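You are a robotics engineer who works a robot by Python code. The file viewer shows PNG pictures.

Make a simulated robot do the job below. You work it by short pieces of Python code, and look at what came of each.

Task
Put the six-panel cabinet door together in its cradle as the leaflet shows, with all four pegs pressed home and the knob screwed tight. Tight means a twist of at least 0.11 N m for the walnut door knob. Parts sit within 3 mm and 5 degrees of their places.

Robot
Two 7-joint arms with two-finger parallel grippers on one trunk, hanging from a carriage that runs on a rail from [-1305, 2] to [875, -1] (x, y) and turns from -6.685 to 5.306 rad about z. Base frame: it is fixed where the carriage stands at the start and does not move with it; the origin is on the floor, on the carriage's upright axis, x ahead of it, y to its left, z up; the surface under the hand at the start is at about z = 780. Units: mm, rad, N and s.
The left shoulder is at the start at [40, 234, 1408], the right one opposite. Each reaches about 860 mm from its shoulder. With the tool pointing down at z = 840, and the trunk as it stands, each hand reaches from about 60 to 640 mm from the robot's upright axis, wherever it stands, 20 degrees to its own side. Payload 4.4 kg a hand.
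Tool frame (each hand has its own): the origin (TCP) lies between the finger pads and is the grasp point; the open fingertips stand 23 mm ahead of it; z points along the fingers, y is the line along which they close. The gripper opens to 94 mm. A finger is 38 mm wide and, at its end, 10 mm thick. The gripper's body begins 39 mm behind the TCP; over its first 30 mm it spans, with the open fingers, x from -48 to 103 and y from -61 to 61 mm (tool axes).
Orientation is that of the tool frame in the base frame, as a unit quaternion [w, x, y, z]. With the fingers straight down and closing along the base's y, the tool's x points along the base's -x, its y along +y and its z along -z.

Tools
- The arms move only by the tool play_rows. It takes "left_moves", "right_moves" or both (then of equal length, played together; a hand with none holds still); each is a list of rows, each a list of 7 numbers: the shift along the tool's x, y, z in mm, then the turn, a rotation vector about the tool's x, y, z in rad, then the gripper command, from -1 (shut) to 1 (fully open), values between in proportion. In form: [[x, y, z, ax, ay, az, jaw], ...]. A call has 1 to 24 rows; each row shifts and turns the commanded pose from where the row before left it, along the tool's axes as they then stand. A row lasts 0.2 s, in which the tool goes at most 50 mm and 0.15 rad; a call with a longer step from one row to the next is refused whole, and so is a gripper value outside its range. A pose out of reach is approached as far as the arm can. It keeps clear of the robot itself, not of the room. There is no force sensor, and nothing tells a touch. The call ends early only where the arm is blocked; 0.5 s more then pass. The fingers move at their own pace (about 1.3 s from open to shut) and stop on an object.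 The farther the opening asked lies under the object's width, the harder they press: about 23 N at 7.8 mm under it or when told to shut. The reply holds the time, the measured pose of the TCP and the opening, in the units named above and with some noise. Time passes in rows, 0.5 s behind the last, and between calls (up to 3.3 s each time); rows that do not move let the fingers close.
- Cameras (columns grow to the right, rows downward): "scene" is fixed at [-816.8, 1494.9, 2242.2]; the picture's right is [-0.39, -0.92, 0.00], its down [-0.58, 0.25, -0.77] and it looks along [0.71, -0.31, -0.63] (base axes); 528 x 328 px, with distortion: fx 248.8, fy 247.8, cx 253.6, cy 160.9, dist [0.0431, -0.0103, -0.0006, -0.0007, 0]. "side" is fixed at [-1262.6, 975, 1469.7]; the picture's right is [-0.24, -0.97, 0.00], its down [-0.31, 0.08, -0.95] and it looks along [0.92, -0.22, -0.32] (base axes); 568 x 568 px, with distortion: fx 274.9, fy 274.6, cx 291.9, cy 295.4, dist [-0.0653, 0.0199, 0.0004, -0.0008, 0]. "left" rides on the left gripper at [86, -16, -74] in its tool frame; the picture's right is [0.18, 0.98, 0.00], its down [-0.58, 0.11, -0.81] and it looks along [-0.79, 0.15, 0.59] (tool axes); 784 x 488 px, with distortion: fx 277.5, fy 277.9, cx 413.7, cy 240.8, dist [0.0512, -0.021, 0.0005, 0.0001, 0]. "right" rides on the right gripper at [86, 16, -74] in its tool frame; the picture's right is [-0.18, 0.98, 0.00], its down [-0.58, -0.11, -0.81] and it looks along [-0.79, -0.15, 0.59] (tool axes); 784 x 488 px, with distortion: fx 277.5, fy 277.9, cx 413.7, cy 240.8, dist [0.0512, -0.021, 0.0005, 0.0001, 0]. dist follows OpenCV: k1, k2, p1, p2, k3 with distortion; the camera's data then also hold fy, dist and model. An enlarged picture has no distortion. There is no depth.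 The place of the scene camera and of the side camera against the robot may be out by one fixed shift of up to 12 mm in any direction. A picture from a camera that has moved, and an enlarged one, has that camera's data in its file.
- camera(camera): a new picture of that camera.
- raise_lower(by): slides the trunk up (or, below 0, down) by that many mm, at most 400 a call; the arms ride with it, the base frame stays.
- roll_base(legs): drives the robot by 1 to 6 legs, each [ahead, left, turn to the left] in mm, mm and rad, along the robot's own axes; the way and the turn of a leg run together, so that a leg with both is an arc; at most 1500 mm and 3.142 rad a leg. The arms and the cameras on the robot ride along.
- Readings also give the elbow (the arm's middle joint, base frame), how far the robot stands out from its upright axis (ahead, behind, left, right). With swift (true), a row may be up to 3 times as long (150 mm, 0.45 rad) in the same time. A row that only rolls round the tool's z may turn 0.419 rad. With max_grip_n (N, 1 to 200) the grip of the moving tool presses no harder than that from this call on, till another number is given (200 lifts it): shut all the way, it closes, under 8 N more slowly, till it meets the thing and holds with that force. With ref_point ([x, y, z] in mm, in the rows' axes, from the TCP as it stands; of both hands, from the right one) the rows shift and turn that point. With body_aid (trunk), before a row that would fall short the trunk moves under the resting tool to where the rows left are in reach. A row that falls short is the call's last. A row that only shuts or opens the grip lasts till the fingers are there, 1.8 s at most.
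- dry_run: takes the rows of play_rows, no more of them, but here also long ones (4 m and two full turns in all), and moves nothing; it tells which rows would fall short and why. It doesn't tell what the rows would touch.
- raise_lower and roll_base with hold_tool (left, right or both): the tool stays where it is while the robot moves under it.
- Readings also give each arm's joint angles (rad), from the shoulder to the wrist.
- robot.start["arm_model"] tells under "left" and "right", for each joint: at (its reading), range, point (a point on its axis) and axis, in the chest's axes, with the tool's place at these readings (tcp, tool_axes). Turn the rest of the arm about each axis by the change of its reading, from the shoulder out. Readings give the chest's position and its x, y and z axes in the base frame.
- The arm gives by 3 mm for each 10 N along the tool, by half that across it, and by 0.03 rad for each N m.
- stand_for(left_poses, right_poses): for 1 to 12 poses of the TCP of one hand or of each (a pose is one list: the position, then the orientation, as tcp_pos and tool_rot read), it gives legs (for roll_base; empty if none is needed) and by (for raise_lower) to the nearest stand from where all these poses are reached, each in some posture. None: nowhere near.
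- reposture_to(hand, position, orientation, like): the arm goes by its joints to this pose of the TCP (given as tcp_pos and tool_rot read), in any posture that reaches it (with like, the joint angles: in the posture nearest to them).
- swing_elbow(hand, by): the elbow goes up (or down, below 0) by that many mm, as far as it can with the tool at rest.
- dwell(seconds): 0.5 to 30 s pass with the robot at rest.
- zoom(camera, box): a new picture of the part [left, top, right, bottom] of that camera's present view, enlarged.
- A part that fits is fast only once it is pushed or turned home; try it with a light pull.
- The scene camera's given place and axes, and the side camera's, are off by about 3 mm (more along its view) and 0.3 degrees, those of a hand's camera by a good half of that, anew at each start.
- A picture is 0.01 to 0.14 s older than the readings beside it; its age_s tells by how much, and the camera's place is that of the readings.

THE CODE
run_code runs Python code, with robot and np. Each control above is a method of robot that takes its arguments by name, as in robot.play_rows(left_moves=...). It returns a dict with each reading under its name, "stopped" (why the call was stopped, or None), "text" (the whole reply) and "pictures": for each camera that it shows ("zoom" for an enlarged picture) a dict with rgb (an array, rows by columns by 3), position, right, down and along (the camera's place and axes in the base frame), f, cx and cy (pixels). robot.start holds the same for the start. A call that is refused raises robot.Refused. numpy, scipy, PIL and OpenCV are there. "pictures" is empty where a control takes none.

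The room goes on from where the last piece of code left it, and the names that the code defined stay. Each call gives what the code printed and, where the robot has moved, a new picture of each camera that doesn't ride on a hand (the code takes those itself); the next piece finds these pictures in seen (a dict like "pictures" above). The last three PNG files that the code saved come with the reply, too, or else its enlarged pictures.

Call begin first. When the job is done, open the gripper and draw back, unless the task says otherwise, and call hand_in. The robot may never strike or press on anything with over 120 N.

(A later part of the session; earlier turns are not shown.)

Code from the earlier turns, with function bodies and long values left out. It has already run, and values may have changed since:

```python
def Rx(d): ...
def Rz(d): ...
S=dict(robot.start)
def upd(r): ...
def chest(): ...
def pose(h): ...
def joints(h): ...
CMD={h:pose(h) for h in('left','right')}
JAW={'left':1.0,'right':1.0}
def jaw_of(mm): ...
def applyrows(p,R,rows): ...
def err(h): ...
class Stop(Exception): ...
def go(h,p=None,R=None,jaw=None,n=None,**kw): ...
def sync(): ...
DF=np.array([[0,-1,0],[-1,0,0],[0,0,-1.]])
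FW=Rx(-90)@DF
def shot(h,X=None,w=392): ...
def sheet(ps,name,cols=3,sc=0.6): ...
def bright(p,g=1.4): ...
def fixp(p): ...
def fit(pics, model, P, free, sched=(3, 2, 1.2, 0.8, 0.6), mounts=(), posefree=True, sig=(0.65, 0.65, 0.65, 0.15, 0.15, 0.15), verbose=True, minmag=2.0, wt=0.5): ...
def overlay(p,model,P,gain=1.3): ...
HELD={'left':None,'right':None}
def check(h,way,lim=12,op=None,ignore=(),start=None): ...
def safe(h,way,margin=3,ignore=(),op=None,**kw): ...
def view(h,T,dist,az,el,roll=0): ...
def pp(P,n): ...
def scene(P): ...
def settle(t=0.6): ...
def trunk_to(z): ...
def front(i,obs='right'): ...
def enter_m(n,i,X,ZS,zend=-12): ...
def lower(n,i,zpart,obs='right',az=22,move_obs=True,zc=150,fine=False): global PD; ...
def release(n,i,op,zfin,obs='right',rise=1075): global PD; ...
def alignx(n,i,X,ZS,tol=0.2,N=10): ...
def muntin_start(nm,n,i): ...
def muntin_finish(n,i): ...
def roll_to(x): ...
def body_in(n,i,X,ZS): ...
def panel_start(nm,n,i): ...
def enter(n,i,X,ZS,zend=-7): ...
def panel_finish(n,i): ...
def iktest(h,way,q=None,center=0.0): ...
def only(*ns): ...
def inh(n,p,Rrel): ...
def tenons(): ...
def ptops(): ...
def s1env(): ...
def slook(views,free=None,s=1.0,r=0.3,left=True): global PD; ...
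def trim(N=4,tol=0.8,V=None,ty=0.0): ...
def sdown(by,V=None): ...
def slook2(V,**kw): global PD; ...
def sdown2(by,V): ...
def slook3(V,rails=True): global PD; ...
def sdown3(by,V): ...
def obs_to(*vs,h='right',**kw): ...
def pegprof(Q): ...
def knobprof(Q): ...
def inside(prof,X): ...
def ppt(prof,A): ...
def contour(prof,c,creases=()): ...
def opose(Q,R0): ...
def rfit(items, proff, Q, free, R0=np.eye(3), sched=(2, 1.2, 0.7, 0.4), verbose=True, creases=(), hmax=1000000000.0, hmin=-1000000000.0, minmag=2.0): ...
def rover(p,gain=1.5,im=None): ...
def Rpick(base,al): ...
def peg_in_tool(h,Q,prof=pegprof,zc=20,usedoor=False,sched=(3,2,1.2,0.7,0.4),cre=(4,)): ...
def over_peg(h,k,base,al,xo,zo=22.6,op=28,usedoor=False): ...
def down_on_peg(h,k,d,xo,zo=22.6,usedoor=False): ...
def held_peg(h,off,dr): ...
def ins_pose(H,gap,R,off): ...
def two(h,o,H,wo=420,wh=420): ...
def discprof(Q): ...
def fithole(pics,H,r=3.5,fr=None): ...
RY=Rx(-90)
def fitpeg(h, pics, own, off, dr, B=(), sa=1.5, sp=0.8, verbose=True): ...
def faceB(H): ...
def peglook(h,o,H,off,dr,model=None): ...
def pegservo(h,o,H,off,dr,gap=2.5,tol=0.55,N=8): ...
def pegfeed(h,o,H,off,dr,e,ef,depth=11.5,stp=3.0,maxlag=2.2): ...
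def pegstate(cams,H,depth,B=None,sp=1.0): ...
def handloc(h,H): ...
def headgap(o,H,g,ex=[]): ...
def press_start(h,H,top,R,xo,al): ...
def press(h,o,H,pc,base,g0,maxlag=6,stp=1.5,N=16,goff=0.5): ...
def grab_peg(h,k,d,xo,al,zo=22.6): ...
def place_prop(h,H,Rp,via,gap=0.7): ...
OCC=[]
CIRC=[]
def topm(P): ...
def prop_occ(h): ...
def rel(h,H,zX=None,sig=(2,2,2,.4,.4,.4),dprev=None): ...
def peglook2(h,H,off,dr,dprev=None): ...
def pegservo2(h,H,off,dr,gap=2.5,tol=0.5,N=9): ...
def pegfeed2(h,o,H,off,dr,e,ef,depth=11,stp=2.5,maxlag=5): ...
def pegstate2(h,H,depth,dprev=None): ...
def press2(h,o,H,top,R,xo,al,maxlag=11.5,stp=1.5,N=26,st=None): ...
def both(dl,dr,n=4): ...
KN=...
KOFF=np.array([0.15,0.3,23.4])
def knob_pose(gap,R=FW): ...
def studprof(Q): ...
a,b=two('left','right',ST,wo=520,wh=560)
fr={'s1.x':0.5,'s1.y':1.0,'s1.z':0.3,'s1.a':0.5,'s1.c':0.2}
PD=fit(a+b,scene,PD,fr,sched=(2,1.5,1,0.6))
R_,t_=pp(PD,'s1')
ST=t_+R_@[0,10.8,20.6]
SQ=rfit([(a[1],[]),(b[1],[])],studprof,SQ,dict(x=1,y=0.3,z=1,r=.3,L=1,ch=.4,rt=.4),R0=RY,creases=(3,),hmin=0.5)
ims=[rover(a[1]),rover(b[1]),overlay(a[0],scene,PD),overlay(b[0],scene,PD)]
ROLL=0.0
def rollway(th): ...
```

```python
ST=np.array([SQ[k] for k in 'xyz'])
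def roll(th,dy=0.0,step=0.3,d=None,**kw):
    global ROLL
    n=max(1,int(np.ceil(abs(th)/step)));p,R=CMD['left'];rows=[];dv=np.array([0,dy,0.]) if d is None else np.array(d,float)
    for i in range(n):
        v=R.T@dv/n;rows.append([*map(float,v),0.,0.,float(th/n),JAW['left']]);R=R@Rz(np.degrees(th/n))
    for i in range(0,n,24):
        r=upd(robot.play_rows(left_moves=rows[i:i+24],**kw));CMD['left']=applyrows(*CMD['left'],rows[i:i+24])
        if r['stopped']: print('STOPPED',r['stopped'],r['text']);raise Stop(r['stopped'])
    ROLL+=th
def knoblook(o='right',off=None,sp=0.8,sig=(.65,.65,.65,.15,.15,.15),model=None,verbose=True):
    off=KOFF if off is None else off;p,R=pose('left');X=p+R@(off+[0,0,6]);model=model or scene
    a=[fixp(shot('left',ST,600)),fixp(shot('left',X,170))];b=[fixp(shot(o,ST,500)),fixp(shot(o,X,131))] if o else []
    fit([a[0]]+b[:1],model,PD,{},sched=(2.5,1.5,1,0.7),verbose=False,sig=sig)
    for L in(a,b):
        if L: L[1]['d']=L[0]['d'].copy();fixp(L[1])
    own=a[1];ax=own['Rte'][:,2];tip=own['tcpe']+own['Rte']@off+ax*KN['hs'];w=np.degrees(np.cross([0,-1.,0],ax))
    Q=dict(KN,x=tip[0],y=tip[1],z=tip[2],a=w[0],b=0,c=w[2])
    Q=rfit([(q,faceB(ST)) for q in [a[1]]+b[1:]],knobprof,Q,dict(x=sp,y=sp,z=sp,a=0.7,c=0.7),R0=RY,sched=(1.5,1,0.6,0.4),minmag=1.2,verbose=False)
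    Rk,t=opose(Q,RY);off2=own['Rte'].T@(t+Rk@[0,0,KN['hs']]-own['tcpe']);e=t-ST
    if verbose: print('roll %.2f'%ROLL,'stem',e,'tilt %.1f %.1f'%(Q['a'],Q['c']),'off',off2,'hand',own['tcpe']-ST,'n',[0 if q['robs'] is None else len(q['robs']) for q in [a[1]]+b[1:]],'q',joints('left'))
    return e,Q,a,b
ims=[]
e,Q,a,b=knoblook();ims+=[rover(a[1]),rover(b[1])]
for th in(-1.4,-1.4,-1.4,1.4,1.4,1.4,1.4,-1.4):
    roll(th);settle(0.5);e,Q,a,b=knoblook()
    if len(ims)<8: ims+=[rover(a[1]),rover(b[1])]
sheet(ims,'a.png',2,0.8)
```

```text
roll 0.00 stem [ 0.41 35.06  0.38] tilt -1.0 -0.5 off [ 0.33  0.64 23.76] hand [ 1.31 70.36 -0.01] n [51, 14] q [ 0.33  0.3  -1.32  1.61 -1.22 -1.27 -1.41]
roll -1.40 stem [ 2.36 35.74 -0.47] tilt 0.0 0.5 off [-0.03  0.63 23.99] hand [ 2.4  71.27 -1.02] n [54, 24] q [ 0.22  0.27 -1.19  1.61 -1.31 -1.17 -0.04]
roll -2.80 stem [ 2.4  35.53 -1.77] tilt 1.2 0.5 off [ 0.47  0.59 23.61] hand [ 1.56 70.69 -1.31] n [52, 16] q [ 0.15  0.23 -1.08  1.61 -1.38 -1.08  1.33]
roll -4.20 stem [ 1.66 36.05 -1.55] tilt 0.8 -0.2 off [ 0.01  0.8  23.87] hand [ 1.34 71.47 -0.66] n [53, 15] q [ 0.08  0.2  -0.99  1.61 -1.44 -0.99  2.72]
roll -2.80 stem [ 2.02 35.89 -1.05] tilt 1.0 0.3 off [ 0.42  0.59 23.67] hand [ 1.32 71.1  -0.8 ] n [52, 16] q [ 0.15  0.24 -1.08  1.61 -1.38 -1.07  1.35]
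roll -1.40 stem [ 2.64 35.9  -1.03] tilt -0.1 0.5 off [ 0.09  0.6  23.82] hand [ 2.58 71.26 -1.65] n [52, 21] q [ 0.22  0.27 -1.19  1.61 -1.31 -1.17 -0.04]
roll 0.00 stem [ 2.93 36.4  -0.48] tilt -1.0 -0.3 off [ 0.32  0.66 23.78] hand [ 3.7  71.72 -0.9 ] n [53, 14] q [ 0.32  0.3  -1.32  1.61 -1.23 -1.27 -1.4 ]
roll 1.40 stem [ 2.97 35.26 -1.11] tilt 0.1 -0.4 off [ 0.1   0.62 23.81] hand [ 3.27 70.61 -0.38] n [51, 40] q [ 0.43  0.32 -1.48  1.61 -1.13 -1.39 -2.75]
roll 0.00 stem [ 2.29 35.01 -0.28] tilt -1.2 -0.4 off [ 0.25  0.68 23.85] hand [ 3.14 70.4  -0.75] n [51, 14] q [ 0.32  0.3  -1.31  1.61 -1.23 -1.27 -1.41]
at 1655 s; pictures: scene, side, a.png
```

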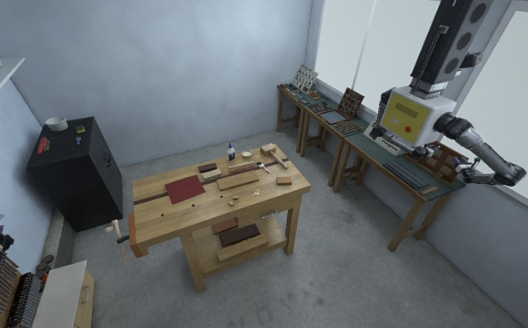

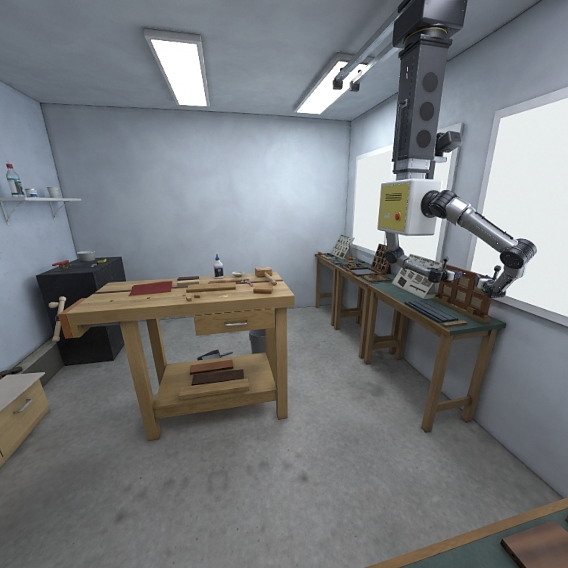

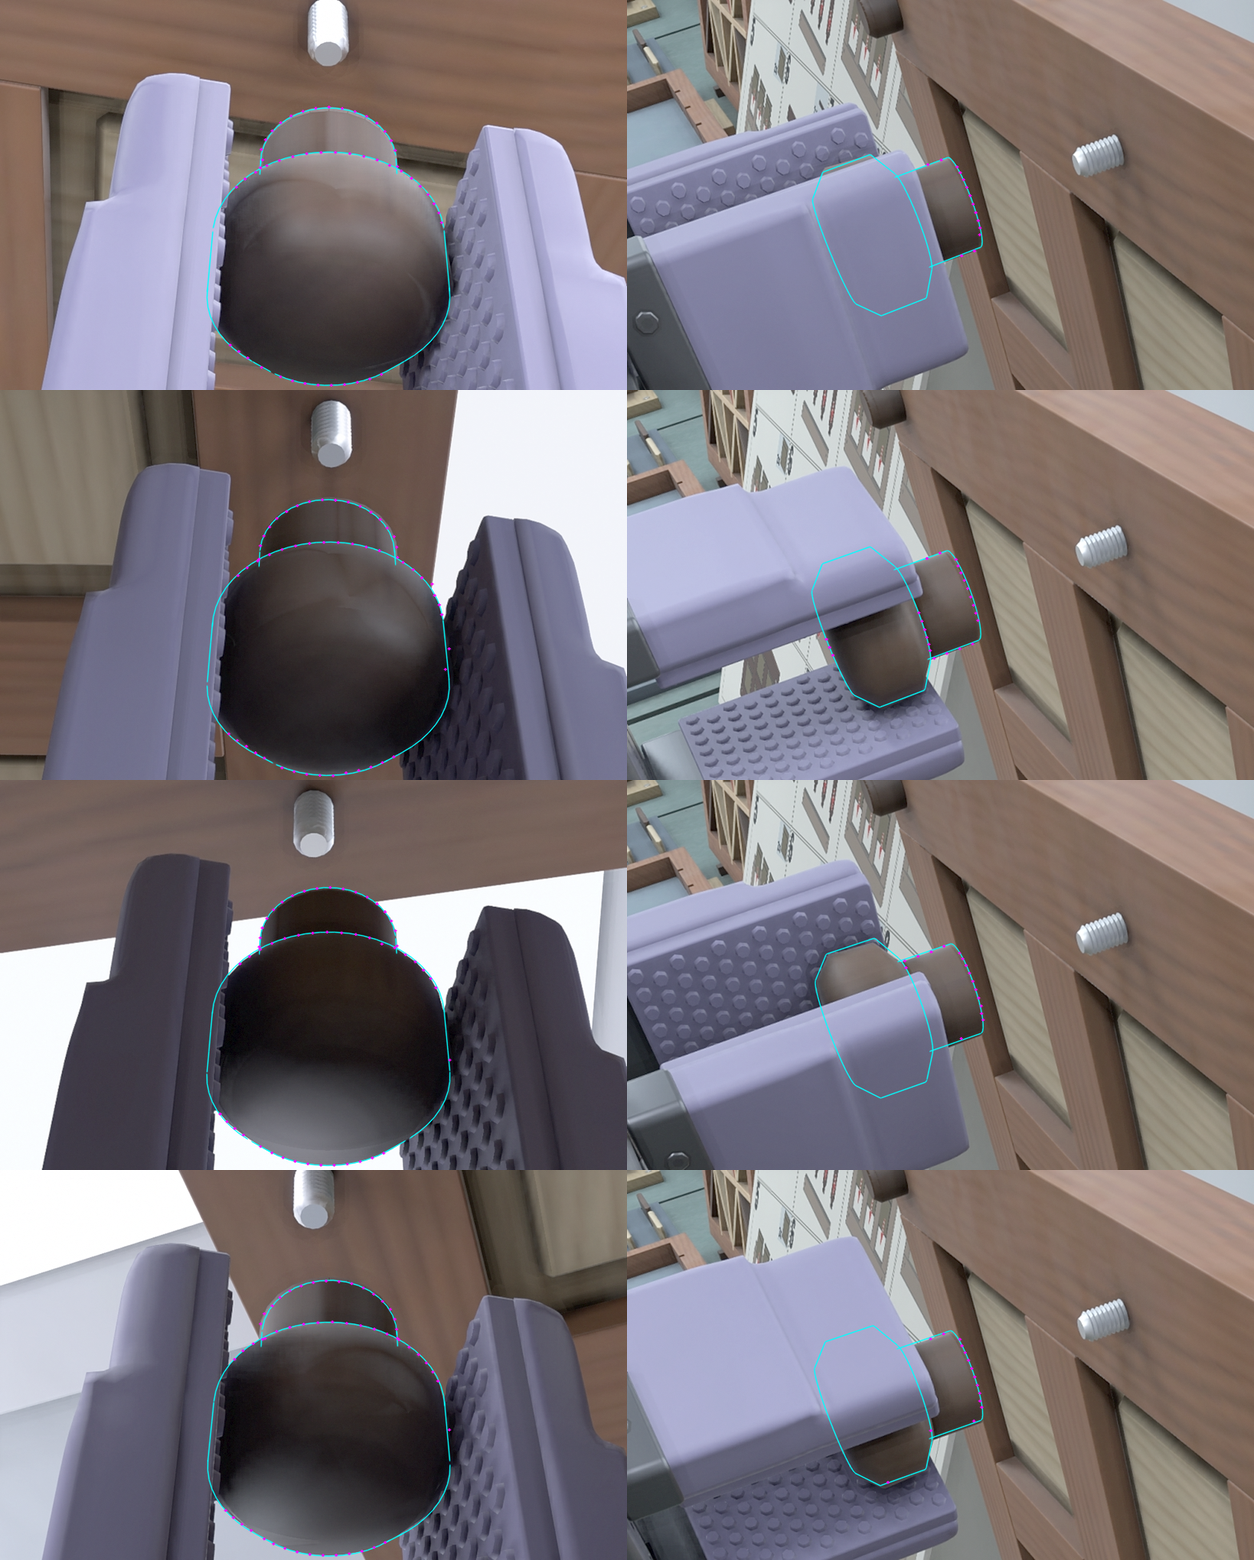

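```python
KOFF=np.array([0.2,0.62,23.8])
roll(-4.2,d=[-2.2,-20,1.1]);settle()
for it in range(9):
    e,Q,a,b=knoblook()
    if np.hypot(e[0],e[2])<0.5 and abs(e[1]-12)<1.2: break
    d=-(e-[0,12,0])*0.6;d[1]*=abs(d[1])>0.5
    go('left',CMD['left'][0]+d,n=2,quiet=True);settle(0.5)
SG=(2,2,2,.3,.3,.3);OCC[:]=[];CIRC[:]=[]
e,Q,a,b=knoblook(model=topm,sig=SG);D0=b[0]['tcpe'].copy();ims=[]
if np.hypot(e[0],e[2])<0.8:
    for it in range(6):
        go('left',CMD['left'][0]+[-0.4*e[0]*(abs(e[0])>0.5),-1.5,-0.4*e[2]*(abs(e[2])>0.5)],n=2,quiet=True);settle(0.5)
        e,Q,a,b=knoblook(model=topm,sig=SG);back=(b[0]['tcpe']-D0);print('     door shift seen by right cam',back,'cmd',CMD['left'][0]-ST)
        ims+=[rover(b[1])]
        if back[1]>1.2: break
sheet(ims[-3:]+[rover(a[1])],'a.png',2,1)
```

```text
roll -4.20 stem [-0.42 17.27 -0.  ] tilt 0.8 -0.2 off [ 0.1   0.78 23.8 ] hand [-0.71 52.6   1.05] n [49, 17] q [ 0.12  0.18 -0.97  1.57 -1.42 -0.97  2.72]
roll -4.20 stem [ 0.03 13.4   0.23] tilt 0.8 -0.1 off [ 0.11  0.78 23.78] hand [-0.29 48.71  1.27] n [50, 16] q [ 0.12  0.18 -0.96  1.57 -1.42 -0.97  2.72]
roll -4.20 stem [ 0.57 12.06  0.23] tilt 0.8 -0.1 off [ 0.11  0.76 23.77] hand [ 0.26 47.36  1.26] n [48, 13] q [ 0.13  0.18 -0.96  1.57 -1.42 -0.97  2.72]
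roll -4.20 stem [ 0.57 12.11  0.18] tilt 0.8 -0.1 off [ 0.12  0.77 23.78] hand [ 0.27 47.42  1.22] n [50, 14] q [ 0.13  0.18 -0.96  1.57 -1.42 -0.97  2.72]
roll -4.20 stem [-0.39 12.46 -0.82] tilt 0.8 -0.1 off [ 0.15  0.77 23.76] hand [-0.66 47.75  0.22] n [50, 14] q [ 0.13  0.18 -0.96  1.56 -1.42 -0.97  2.72]
roll -4.20 stem [-0.32 12.44 -0.86] tilt 0.7 -0.1 off [ 0.16  0.77 23.74] hand [-0.6  47.72  0.18] n [49, 15] q [ 0.13  0.18 -0.96  1.56 -1.42 -0.97  2.72]
roll -4.20 stem [-0.32 12.49  0.16] tilt 0.9 -0.2 off [ 0.    0.8  23.93] hand [-0.72 47.95  1.18] n [51, 16] q [ 0.12  0.18 -0.96  1.56 -1.42 -0.97  2.72]
roll -4.20 stem [-0.26 12.36  0.21] tilt 0.8 -0.1 off [-0.    0.79 23.92] hand [-0.68 47.81  1.21] n [49, 16] q [ 0.12  0.18 -0.96  1.56 -1.42 -0.97  2.72]
roll -4.20 stem [ 0.29 11.01  0.16] tilt 0.6 -0.1 off [ 0.03  0.78 23.88] hand [-0.11 46.42  1.12] n [51, 16] q [ 0.13  0.18 -0.96  1.56 -1.42 -0.97  2.72]
     door shift seen by right cam [-0.04  0.1   0.11] cmd [-1.62 44.66  1.43]
roll -4.20 stem [0.72 9.43 1.02] tilt 0.8 -0.1 off [-0.05  0.79 24.  ] hand [ 0.27 44.97  1.99] n [50, 14] q [ 0.13  0.18 -0.96  1.56 -1.41 -0.96  2.72]
     door shift seen by right cam [-0.02  0.06  0.11] cmd [-1.62 43.16  1.43]
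roll -4.20 stem [0.01 7.56 0.77] tilt 0.7 -0.1 off [-0.01  0.77 23.95] hand [-0.4  43.04  1.73] n [48, 17] q [ 0.13  0.17 -0.96  1.56 -1.41 -0.96  2.72]
     door shift seen by right cam [-0.02  0.25  0.06] cmd [-1.91 41.66  1.02]
roll -4.20 stem [ 0.11  7.03 -0.2 ] tilt 0.1 0.1 off [-0.05  0.74 23.88] hand [-0.38 42.45  0.36] n [46, 18] q [ 0.14  0.17 -0.96  1.55 -1.42 -0.96  2.73]
     door shift seen by right cam [ 0.47  1.59 -0.91] cmd [-1.91 40.16  0.71]
at 1670 s; pictures: scene, side, a.png
```

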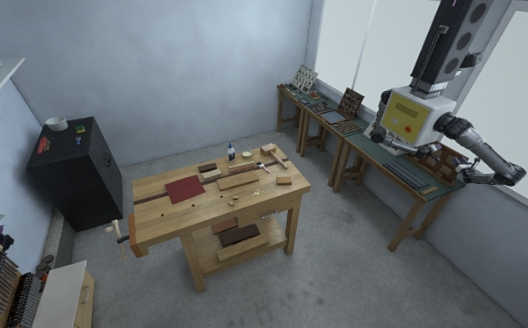

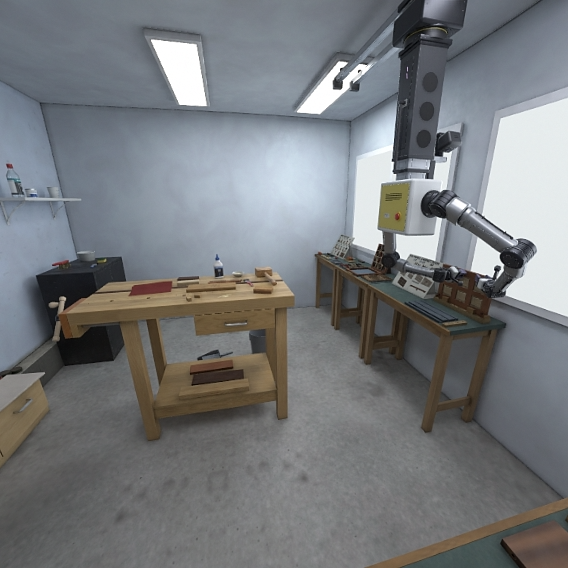

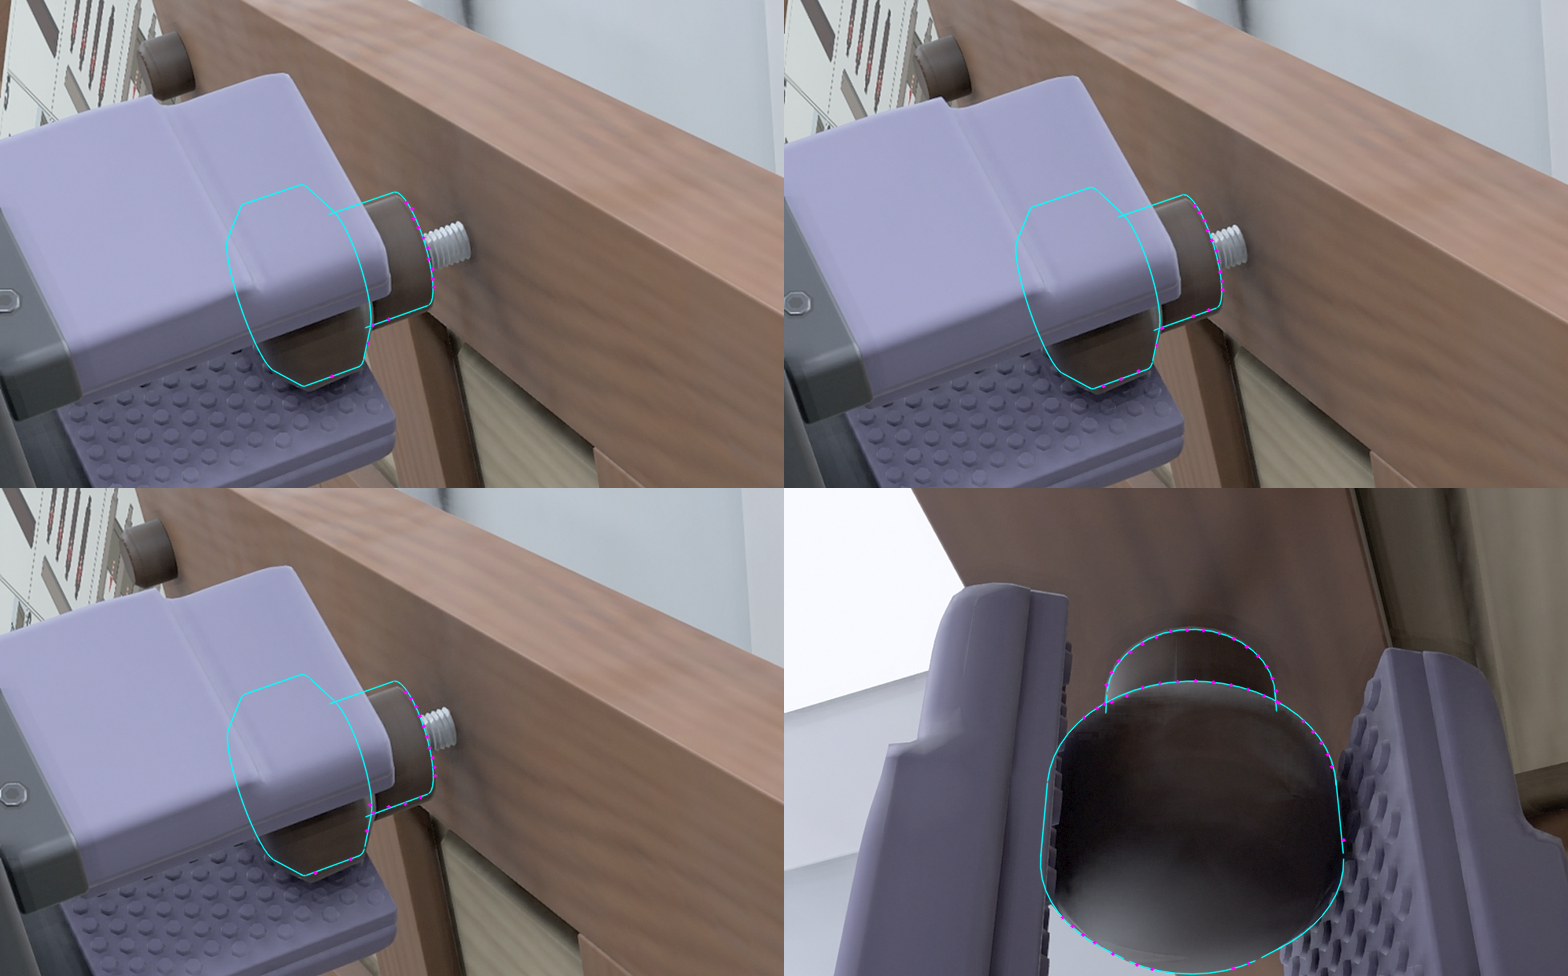

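```python
ims=[]
for k in range(4):
    roll(1.4,dy=-0.25,step=0.25);settle(0.5)
    e,Q,a,b=knoblook(model=topm,sig=SG);back=(b[0]['tcpe']-D0);print('     door shift',back,'cmd',CMD['left'][0]-ST,'err',err('left'));ims+=[rover(b[1])]
    if np.hypot(e[0],e[2])>1.5: break
sheet(ims,'a.png',2,1)
```

```text
roll -2.80 stem [-0.26  6.53 -0.17] tilt -0.5 0.1 off [-0.12  0.62 23.87] hand [-0.82 41.94 -0.76] n [46, 17] q [ 0.2   0.21 -1.06  1.55 -1.35 -1.04  1.35]
     door shift [-0.04  0.29  0.12] cmd [-1.91 39.91  0.71] err (array([1.46, 1.55, 0.13]), array([ 0.02,  0.12, -0.11]))
roll -1.40 stem [ 0.06  6.66 -0.  ] tilt -0.3 -0.6 off [-0.22  0.7  23.86] hand [ 0.53 42.06 -0.8 ] n [50, 24] q [ 0.28  0.25 -1.18  1.54 -1.28 -1.14 -0.01]
     door shift [0.14 0.12 0.04] cmd [-1.91 39.66  0.71] err (array([2.06, 1.2 , 0.13]), array([-0.15,  0.06, -0.18]))
roll 0.00 stem [-0.62  5.48  0.44] tilt -0.0 -0.3 off [ 0.15  0.6  23.67] hand [ 0.14 40.69  0.36] n [47, 12] q [ 0.38  0.28 -1.32  1.55 -1.19 -1.25 -1.38]
     door shift [0.13 0.27 0.03] cmd [-1.91 39.41  0.71] err (array([1.36, 0.95, 0.83]), array([-0.11,  0.11, -0.  ]))
roll 1.40 stem [ 0.68  4.03 -0.05] tilt -0.2 -0.4 off [-0.34  0.64 24.46] hand [ 0.48 40.03  0.61] n [50, 42] q [ 0.52  0.3  -1.52  1.55 -1.07 -1.39 -2.71]
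     door shift [ 1.23 -0.03  0.02] cmd [-1.91 39.16  0.71] err (array([1.16, 1.2 , 1.13]), array([-0.08,  0.11,  0.01]))
at 1679 s; pictures: scene, side, a.png
```

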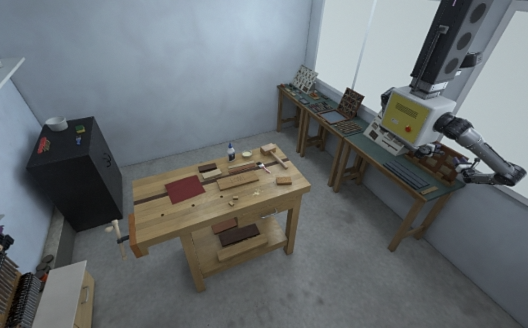

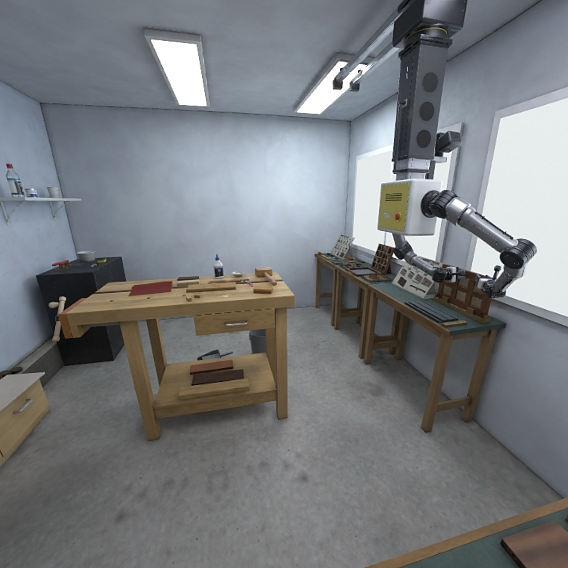

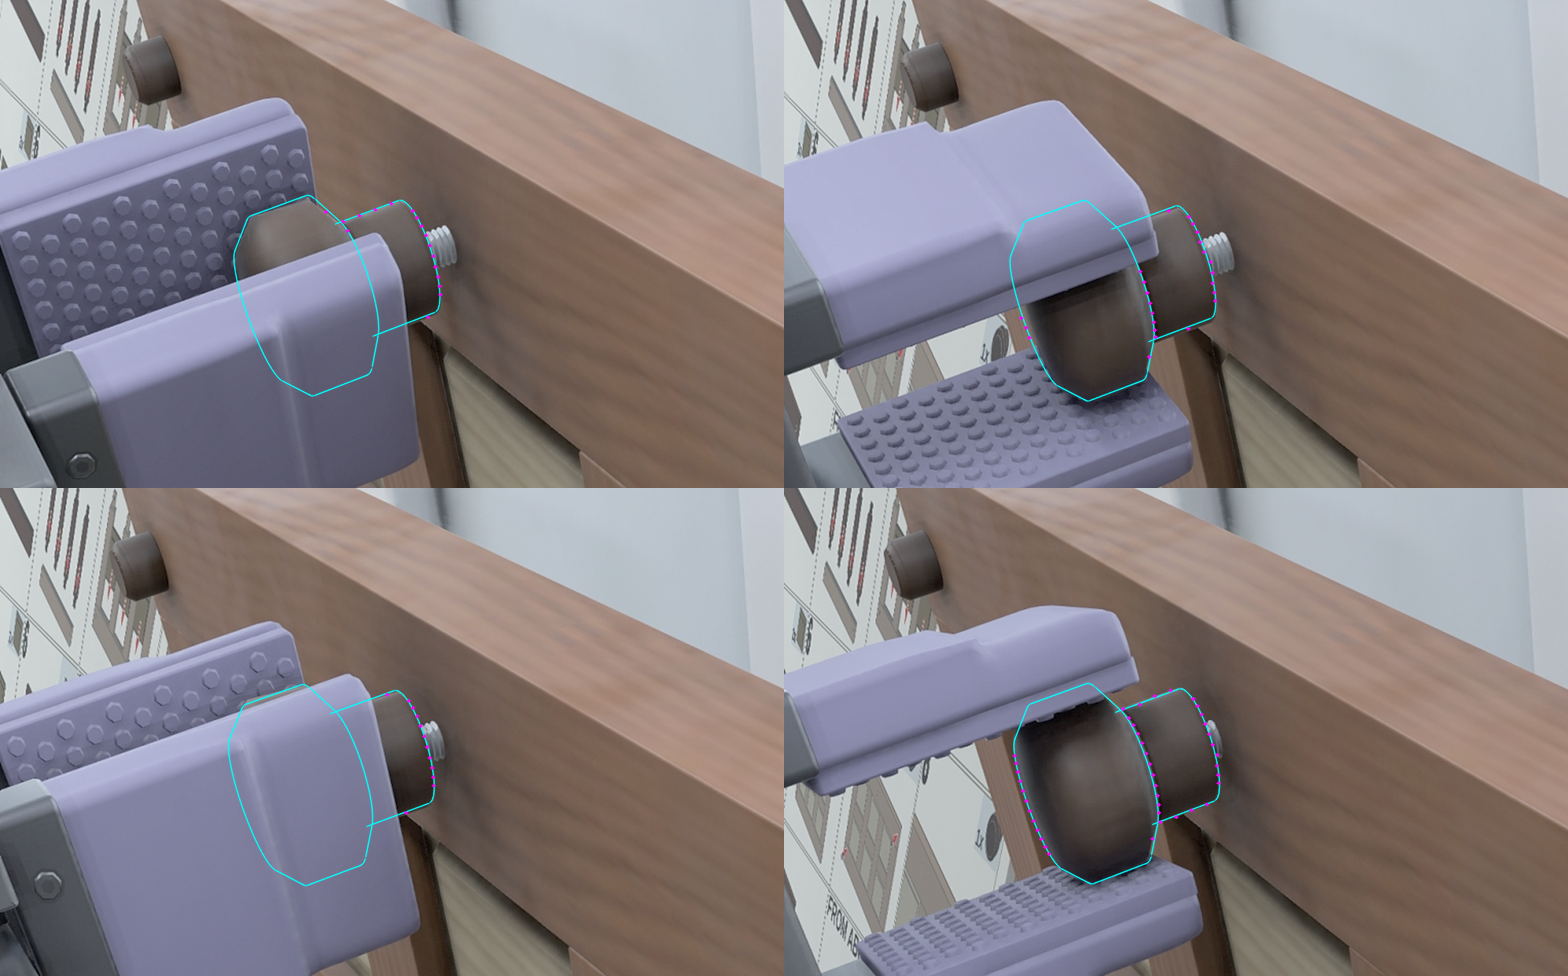

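```python
ims=[]
for dy in(-1.5,-1.5,1.5,1.5,1.5,1.5):
    go('left',CMD['left'][0]+[0,dy,0],n=2,quiet=True);settle(0.5)
    e,Q,a,b=knoblook(model=topm,sig=SG);back=(b[0]['tcpe']-D0);print('  dy',dy,'door shift',back,'cmd',CMD['left'][0]-ST,'read',pose('left')[0]-ST);ims+=[rover(b[1])]
    if e[1]>6.3: break
sheet(ims,'a.png',2,0.8)
```

```text
roll 1.40 stem [ 0.23  3.89 -0.02] tilt -0.1 -0.6 off [ 0.18  0.59 23.81] hand [ 0.63 39.23  0.55] n [46, 42] q [ 0.52  0.3  -1.52  1.54 -1.06 -1.39 -2.71]
  dy -1.5 door shift [ 1.46  0.39 -0.54] cmd [-1.91 37.66  0.71] read [-0.35 38.76  0.54]
roll 1.40 stem [ 0.15  3.69 -0.08] tilt -0.2 -0.9 off [ 0.44  0.58 23.54] hand [ 0.89 38.78  0.32] n [46, 42] q [ 0.53  0.3  -1.52  1.54 -1.06 -1.38 -2.71]
  dy -1.5 door shift [ 0.93  1.92 -1.01] cmd [-1.91 36.16  0.71] read [ 1.15 37.96  1.64]
roll 1.40 stem [ 0.8   3.74 -0.1 ] tilt -0.3 -0.7 off [-0.31  0.65 24.44] hand [ 0.76 39.73  0.53] n [51, 41] q [ 0.52  0.3  -1.52  1.55 -1.06 -1.39 -2.71]
  dy 1.5 door shift [ 0.73  0.11 -0.25] cmd [-1.91 37.66  0.71] read [ 0.45 39.86  0.34]
roll 1.40 stem [ 0.84  3.76 -0.11] tilt -0.2 -0.6 off [-0.31  0.63 24.41] hand [ 0.78 39.71  0.53] n [50, 40] q [ 0.52  0.3  -1.52  1.55 -1.06 -1.39 -2.71]
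  dy 1.5 door shift [ 0.71  0.19 -0.21] cmd [-1.91 39.16  0.71] read [ 0.35 39.86  0.34]
roll 1.40 stem [1.01 4.23 0.1 ] tilt -0.2 -0.2 off [-0.53  0.69 24.74] hand [ 0.47 40.5   0.9 ] n [51, 37] q [ 0.52  0.3  -1.52  1.55 -1.07 -1.39 -2.71]
  dy 1.5 door shift [ 0.67 -2.06  0.25] cmd [-1.91 40.66  0.71] read [-0.05 41.86  0.04]
roll 1.40 stem [-0.58  5.37  0.41] tilt 0.1 -0.7 off [ 0.38  0.57 23.66] hand [-0.2  40.57  1.06] n [46, 33] q [ 0.52  0.3  -1.52  1.55 -1.07 -1.4  -2.71]
  dy 1.5 door shift [ 0.38 -1.8   1.08] cmd [-1.91 42.16  0.71] read [-1.45 43.36  1.44]
at 1685 s; pictures: scene, side, a.png
```

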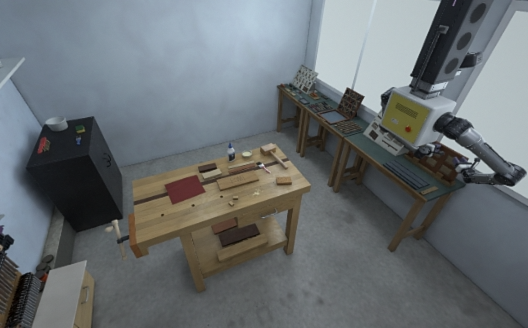

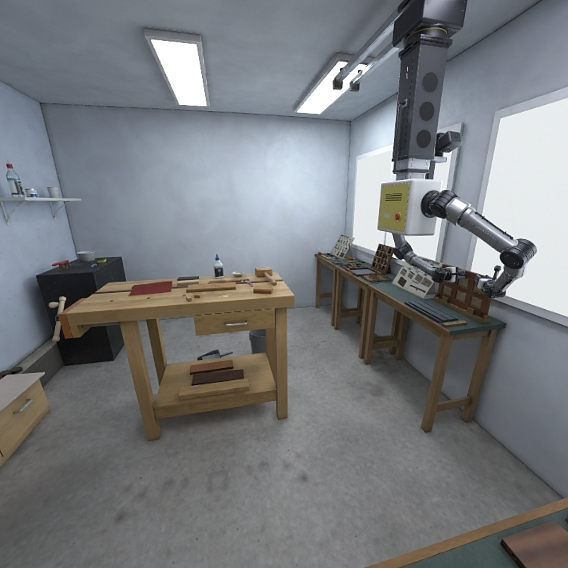

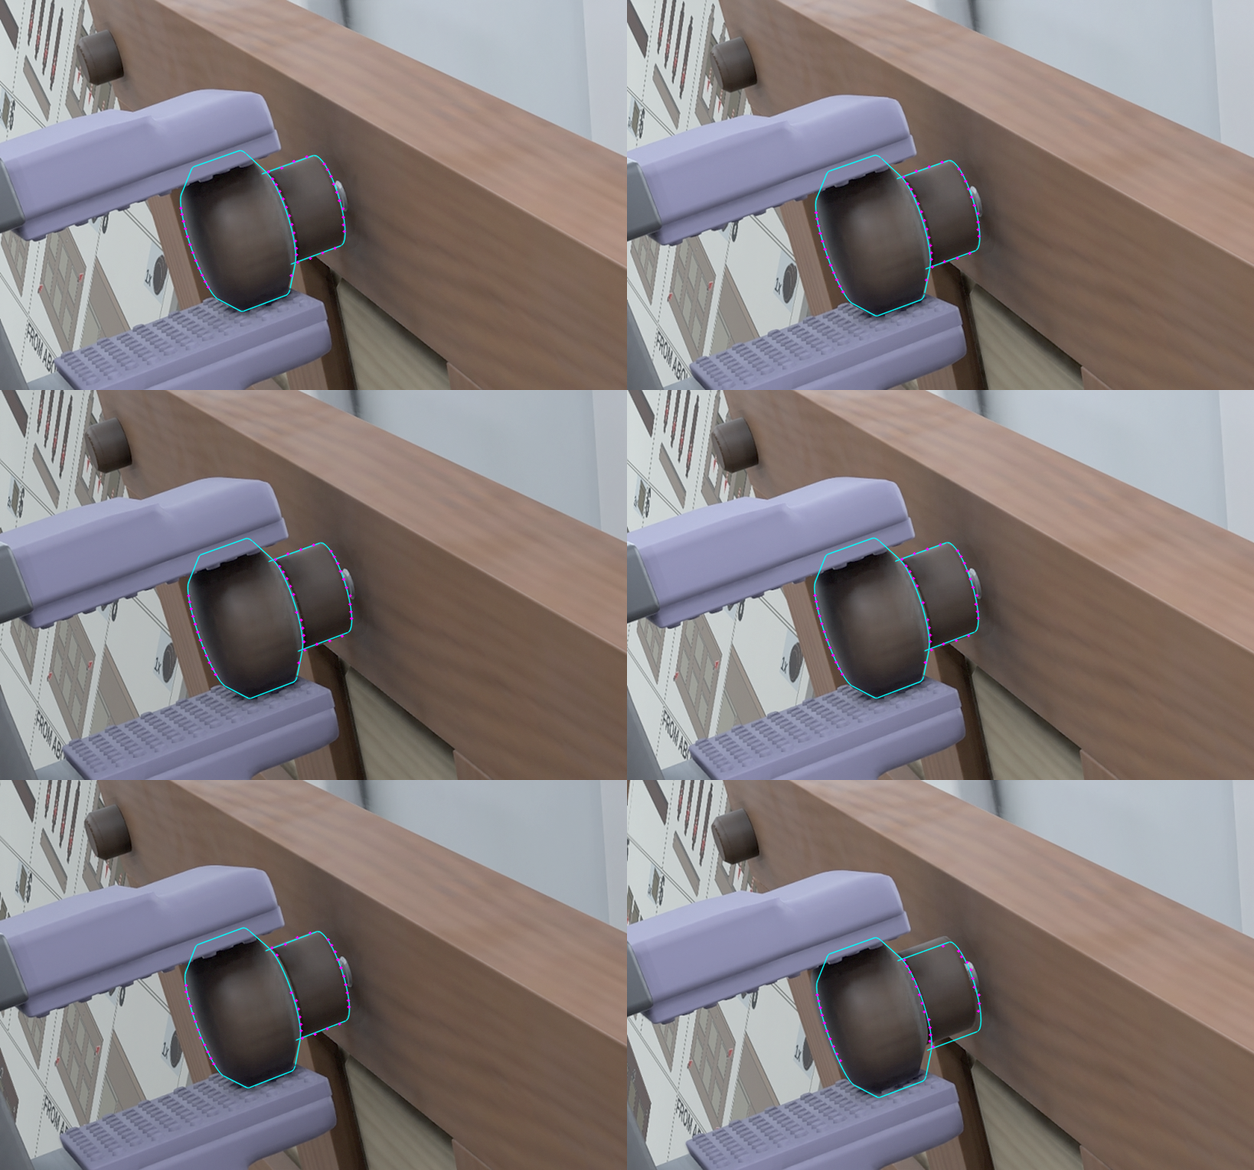

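```python
DR=[None];GAP=[3.8]
def gaplook(o='right',verbose=True):
    p,R=pose('left');OCC[:]=[(R,p,(-20,-29,-40),(20,29,24)),(R,p,(-14,-14,5),(14,14,25)),(R,p,(-9,-9,20),(9,9,36)),(R,p,(-50,-50,-200),(30,50,-38)),(R,p,(25,-38,-115),(116,10,-63))]
    b=[fixp(shot(o,ST+[-30,0,-20],420)),fixp(shot(o,ST+[0,8,0],131))]
    for q in b:
        if DR[0] is not None: q['d']=DR[0].copy();fixp(q)
    fit(b,topm,PD,{},sched=(3,2,1.5,1,0.6),verbose=False,sig=(3,3,3,.5,.5,.5));DR[0]=b[0]['d'].copy();OCC[:]=[]
    best=None
    for g0 in(GAP[0],GAP[0]-0.8):
        Q=dict(KN,x=ST[0],y=ST[1]+max(g0,0),z=ST[2],a=0,b=0,c=0)
        Q=rfit([(b[1],faceB(ST-[0,0.6,0]))],knobprof,Q,dict(x=0.15,y=1.5,z=0.4,a=0.7,c=0.5),R0=RY,sched=(1.5,1,0.6,0.4),minmag=1.2,verbose=False)
        n=len(b[1]['robs'])
        if best is None or n>best[0]: best=(n,Q,b[1]['robs'],b[1]['rE'])
    n,Q,b[1]['robs'],b[1]['rE']=best;GAP[0]=Q['y']-ST[1]
    if verbose: print('roll %.2f gap %.2f'%(ROLL,GAP[0]),'xz %.2f %.2f'%(Q['x']-ST[0],Q['z']-ST[2]),'tilt %.1f %.1f'%(Q['a'],Q['c']),'n',n,'door',b[0]['tcpe']-D0,'cmd',CMD['left'][0]-ST,'read',pose('left')[0]-ST,'rot',err('left')[1])
    return b
go('left',ST+[-1.5,36.3,0.7],n=4,quiet=True);settle(0.5)
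b=gaplook();ims=[rover(b[1])]
for k in range(4):
    roll(-1.4,step=0.25);settle(0.5);b=gaplook()
ims+=[rover(b[1])]
for k in range(4):
    roll(1.4,dy=-0.25,step=0.25);settle(0.5);b=gaplook()
    if k%2: ims+=[rover(b[1])]
sheet(ims,'a.png',2,1)
```

```text
roll 1.40 gap 3.74 xz 0.00 -0.02 tilt -0.2 0.1 n 40 door [ 0.86  2.11 -1.  ] cmd [-1.5 36.3  0.7] read [ 0.15 38.66  0.54] rot [-0.07 -0.05  0.17]
roll 0.00 gap 4.38 xz 0.00 0.05 tilt 0.2 -0.1 n 12 door [ 0.19  1.49 -0.99] cmd [-1.5 36.3  0.7] read [ 0.35 38.66  0.04] rot [-0.17 -0.29 -0.17]
roll -1.40 gap 4.11 xz 0.00 -0.18 tilt -0.3 0.1 n 24 door [-0.56  0.64 -0.75] cmd [-1.5 36.3  0.7] read [ 1.35 37.26  0.54] rot [ 0.26 -0.11 -0.14]
roll -2.80 gap 4.30 xz -0.00 -0.04 tilt -0.1 0.0 n 17 door [-0.54  0.47 -0.57] cmd [-1.5 36.3  0.7] read [ 1.25 37.36  0.94] rot [ 0.15 -0.24 -0.21]
roll -4.20 gap 3.97 xz -0.02 -0.28 tilt 0.0 0.0 n 18 door [ 0.17  0.78 -0.77] cmd [-1.5 36.3  0.7] read [ 1.05 37.36  0.94] rot [-0.   -0.13 -0.  ]
roll -2.80 gap 3.91 xz -0.01 -0.10 tilt -0.2 0.0 n 16 door [ 0.16  1.3  -0.25] cmd [-1.5  36.05  0.7 ] read [-0.15 38.56  0.64] rot [-0.34 -0.24 -0.06]
roll -1.40 gap 3.32 xz -0.00 -0.23 tilt -0.3 0.1 n 25 door [ 0.19  0.36 -0.21] cmd [-1.5 35.8  0.7] read [-0.65 38.56  0.24] rot [-0.26  0.13  0.22]
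roll 0.00 gap 3.61 xz 0.01 0.13 tilt 0.2 -0.0 n 12 door [-0.16 -0.48  0.28] cmd [-1.5  35.55  0.7 ] read [ 0.05 38.06  1.44] rot [-0.17 -0.17  0.06]
roll 1.40 gap 3.06 xz 0.02 0.17 tilt 0.2 0.1 n 41 door [ 0.39  0.04 -0.49] cmd [-1.5 35.3  0.7] read [ 0.45 38.06  1.54] rot [ 0.08  0.11 -0.01]
at 1704 s; pictures: scene, side, a.png
```

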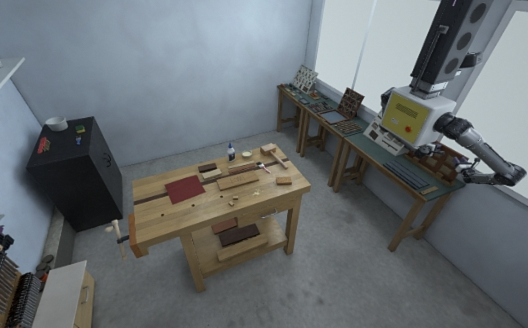

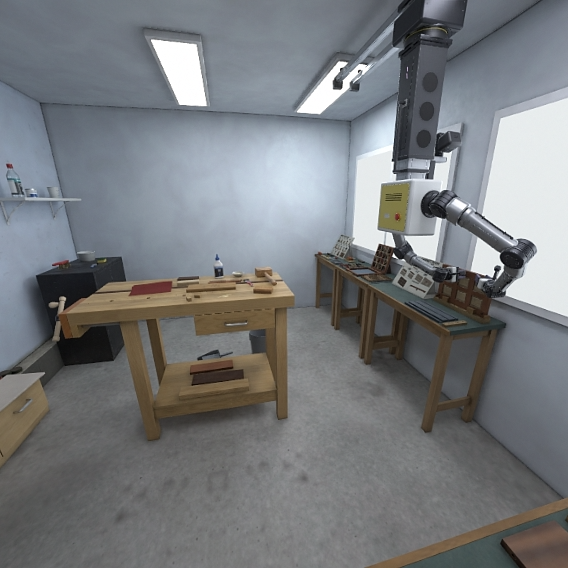

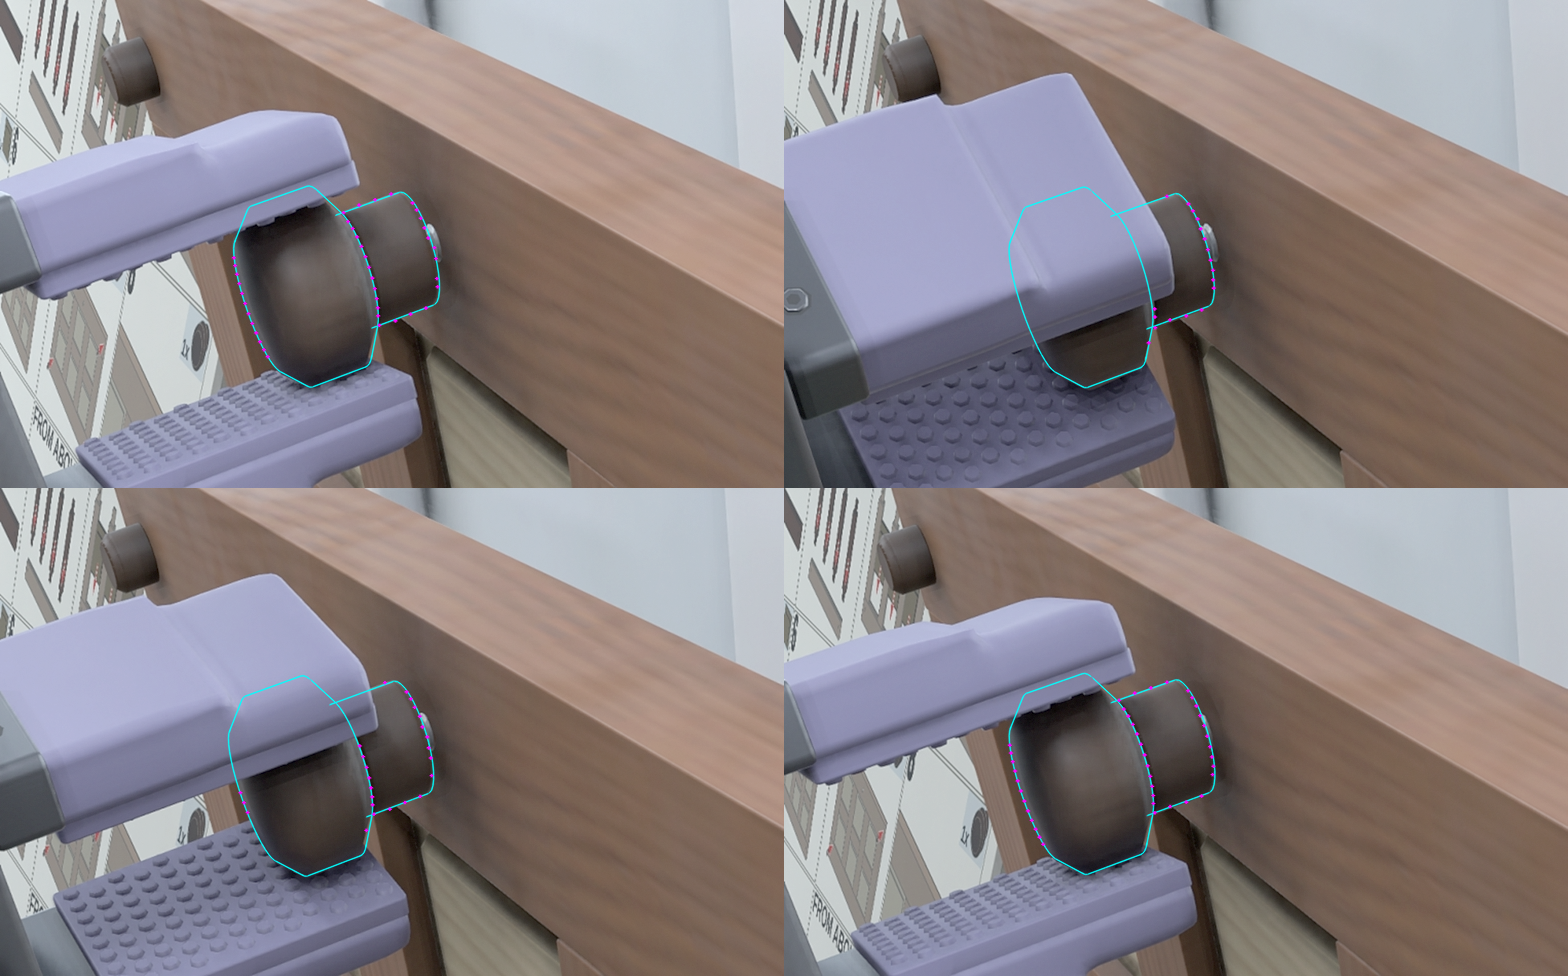

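```python
go('left',jaw=jaw_of(32),n=3,quiet=True);settle(0.8)
b=gaplook();ims=[rover(b[1])]
if abs(GAP[0]-3.06)<0.6:
    go('left',jaw=jaw_of(42),n=2,quiet=True);settle(0.5);HELD['left']=None
    b=gaplook();ims+=[rover(b[1])]
    roll(-5.6,step=0.35);settle(0.5);b=gaplook();ims+=[rover(b[1])]
    p=fixp(shot('left',ST,600));fit([p],topm,PD,{},sched=(2.5,1.5,1,0.7),verbose=False,sig=SG);print(p['tcpe']-ST)
    ims+=[bright(shot('left',ST+[0,20,0],170),1.8)]
sheet(ims,'a.png',2,1)
```

```text
roll 1.40 gap 3.16 xz 0.01 0.05 tilt 0.1 0.1 n 42 door [ 0.03 -0.28  0.13] cmd [-1.5 35.3  0.7] read [ 0.45 38.06  1.54] rot [ 0.08  0.11 -0.01]
roll 1.40 gap 3.22 xz 0.01 0.07 tilt -0.0 0.1 n 50 door [-0.03 -0.14  0.24] cmd [-1.5 35.3  0.7] read [ 0.45 38.06  1.54] rot [ 0.08  0.11 -0.01]
roll -4.20 gap 3.44 xz 0.01 0.07 tilt -0.1 0.1 n 19 door [-0.01 -0.12  0.21] cmd [-1.5 35.3  0.7] read [ 0.25 38.96  0.04] rot [ 0.08 -0.15  0.02]
[-0.39 38.   -0.18]
at 1711 s; pictures: scene, side, a.png
```

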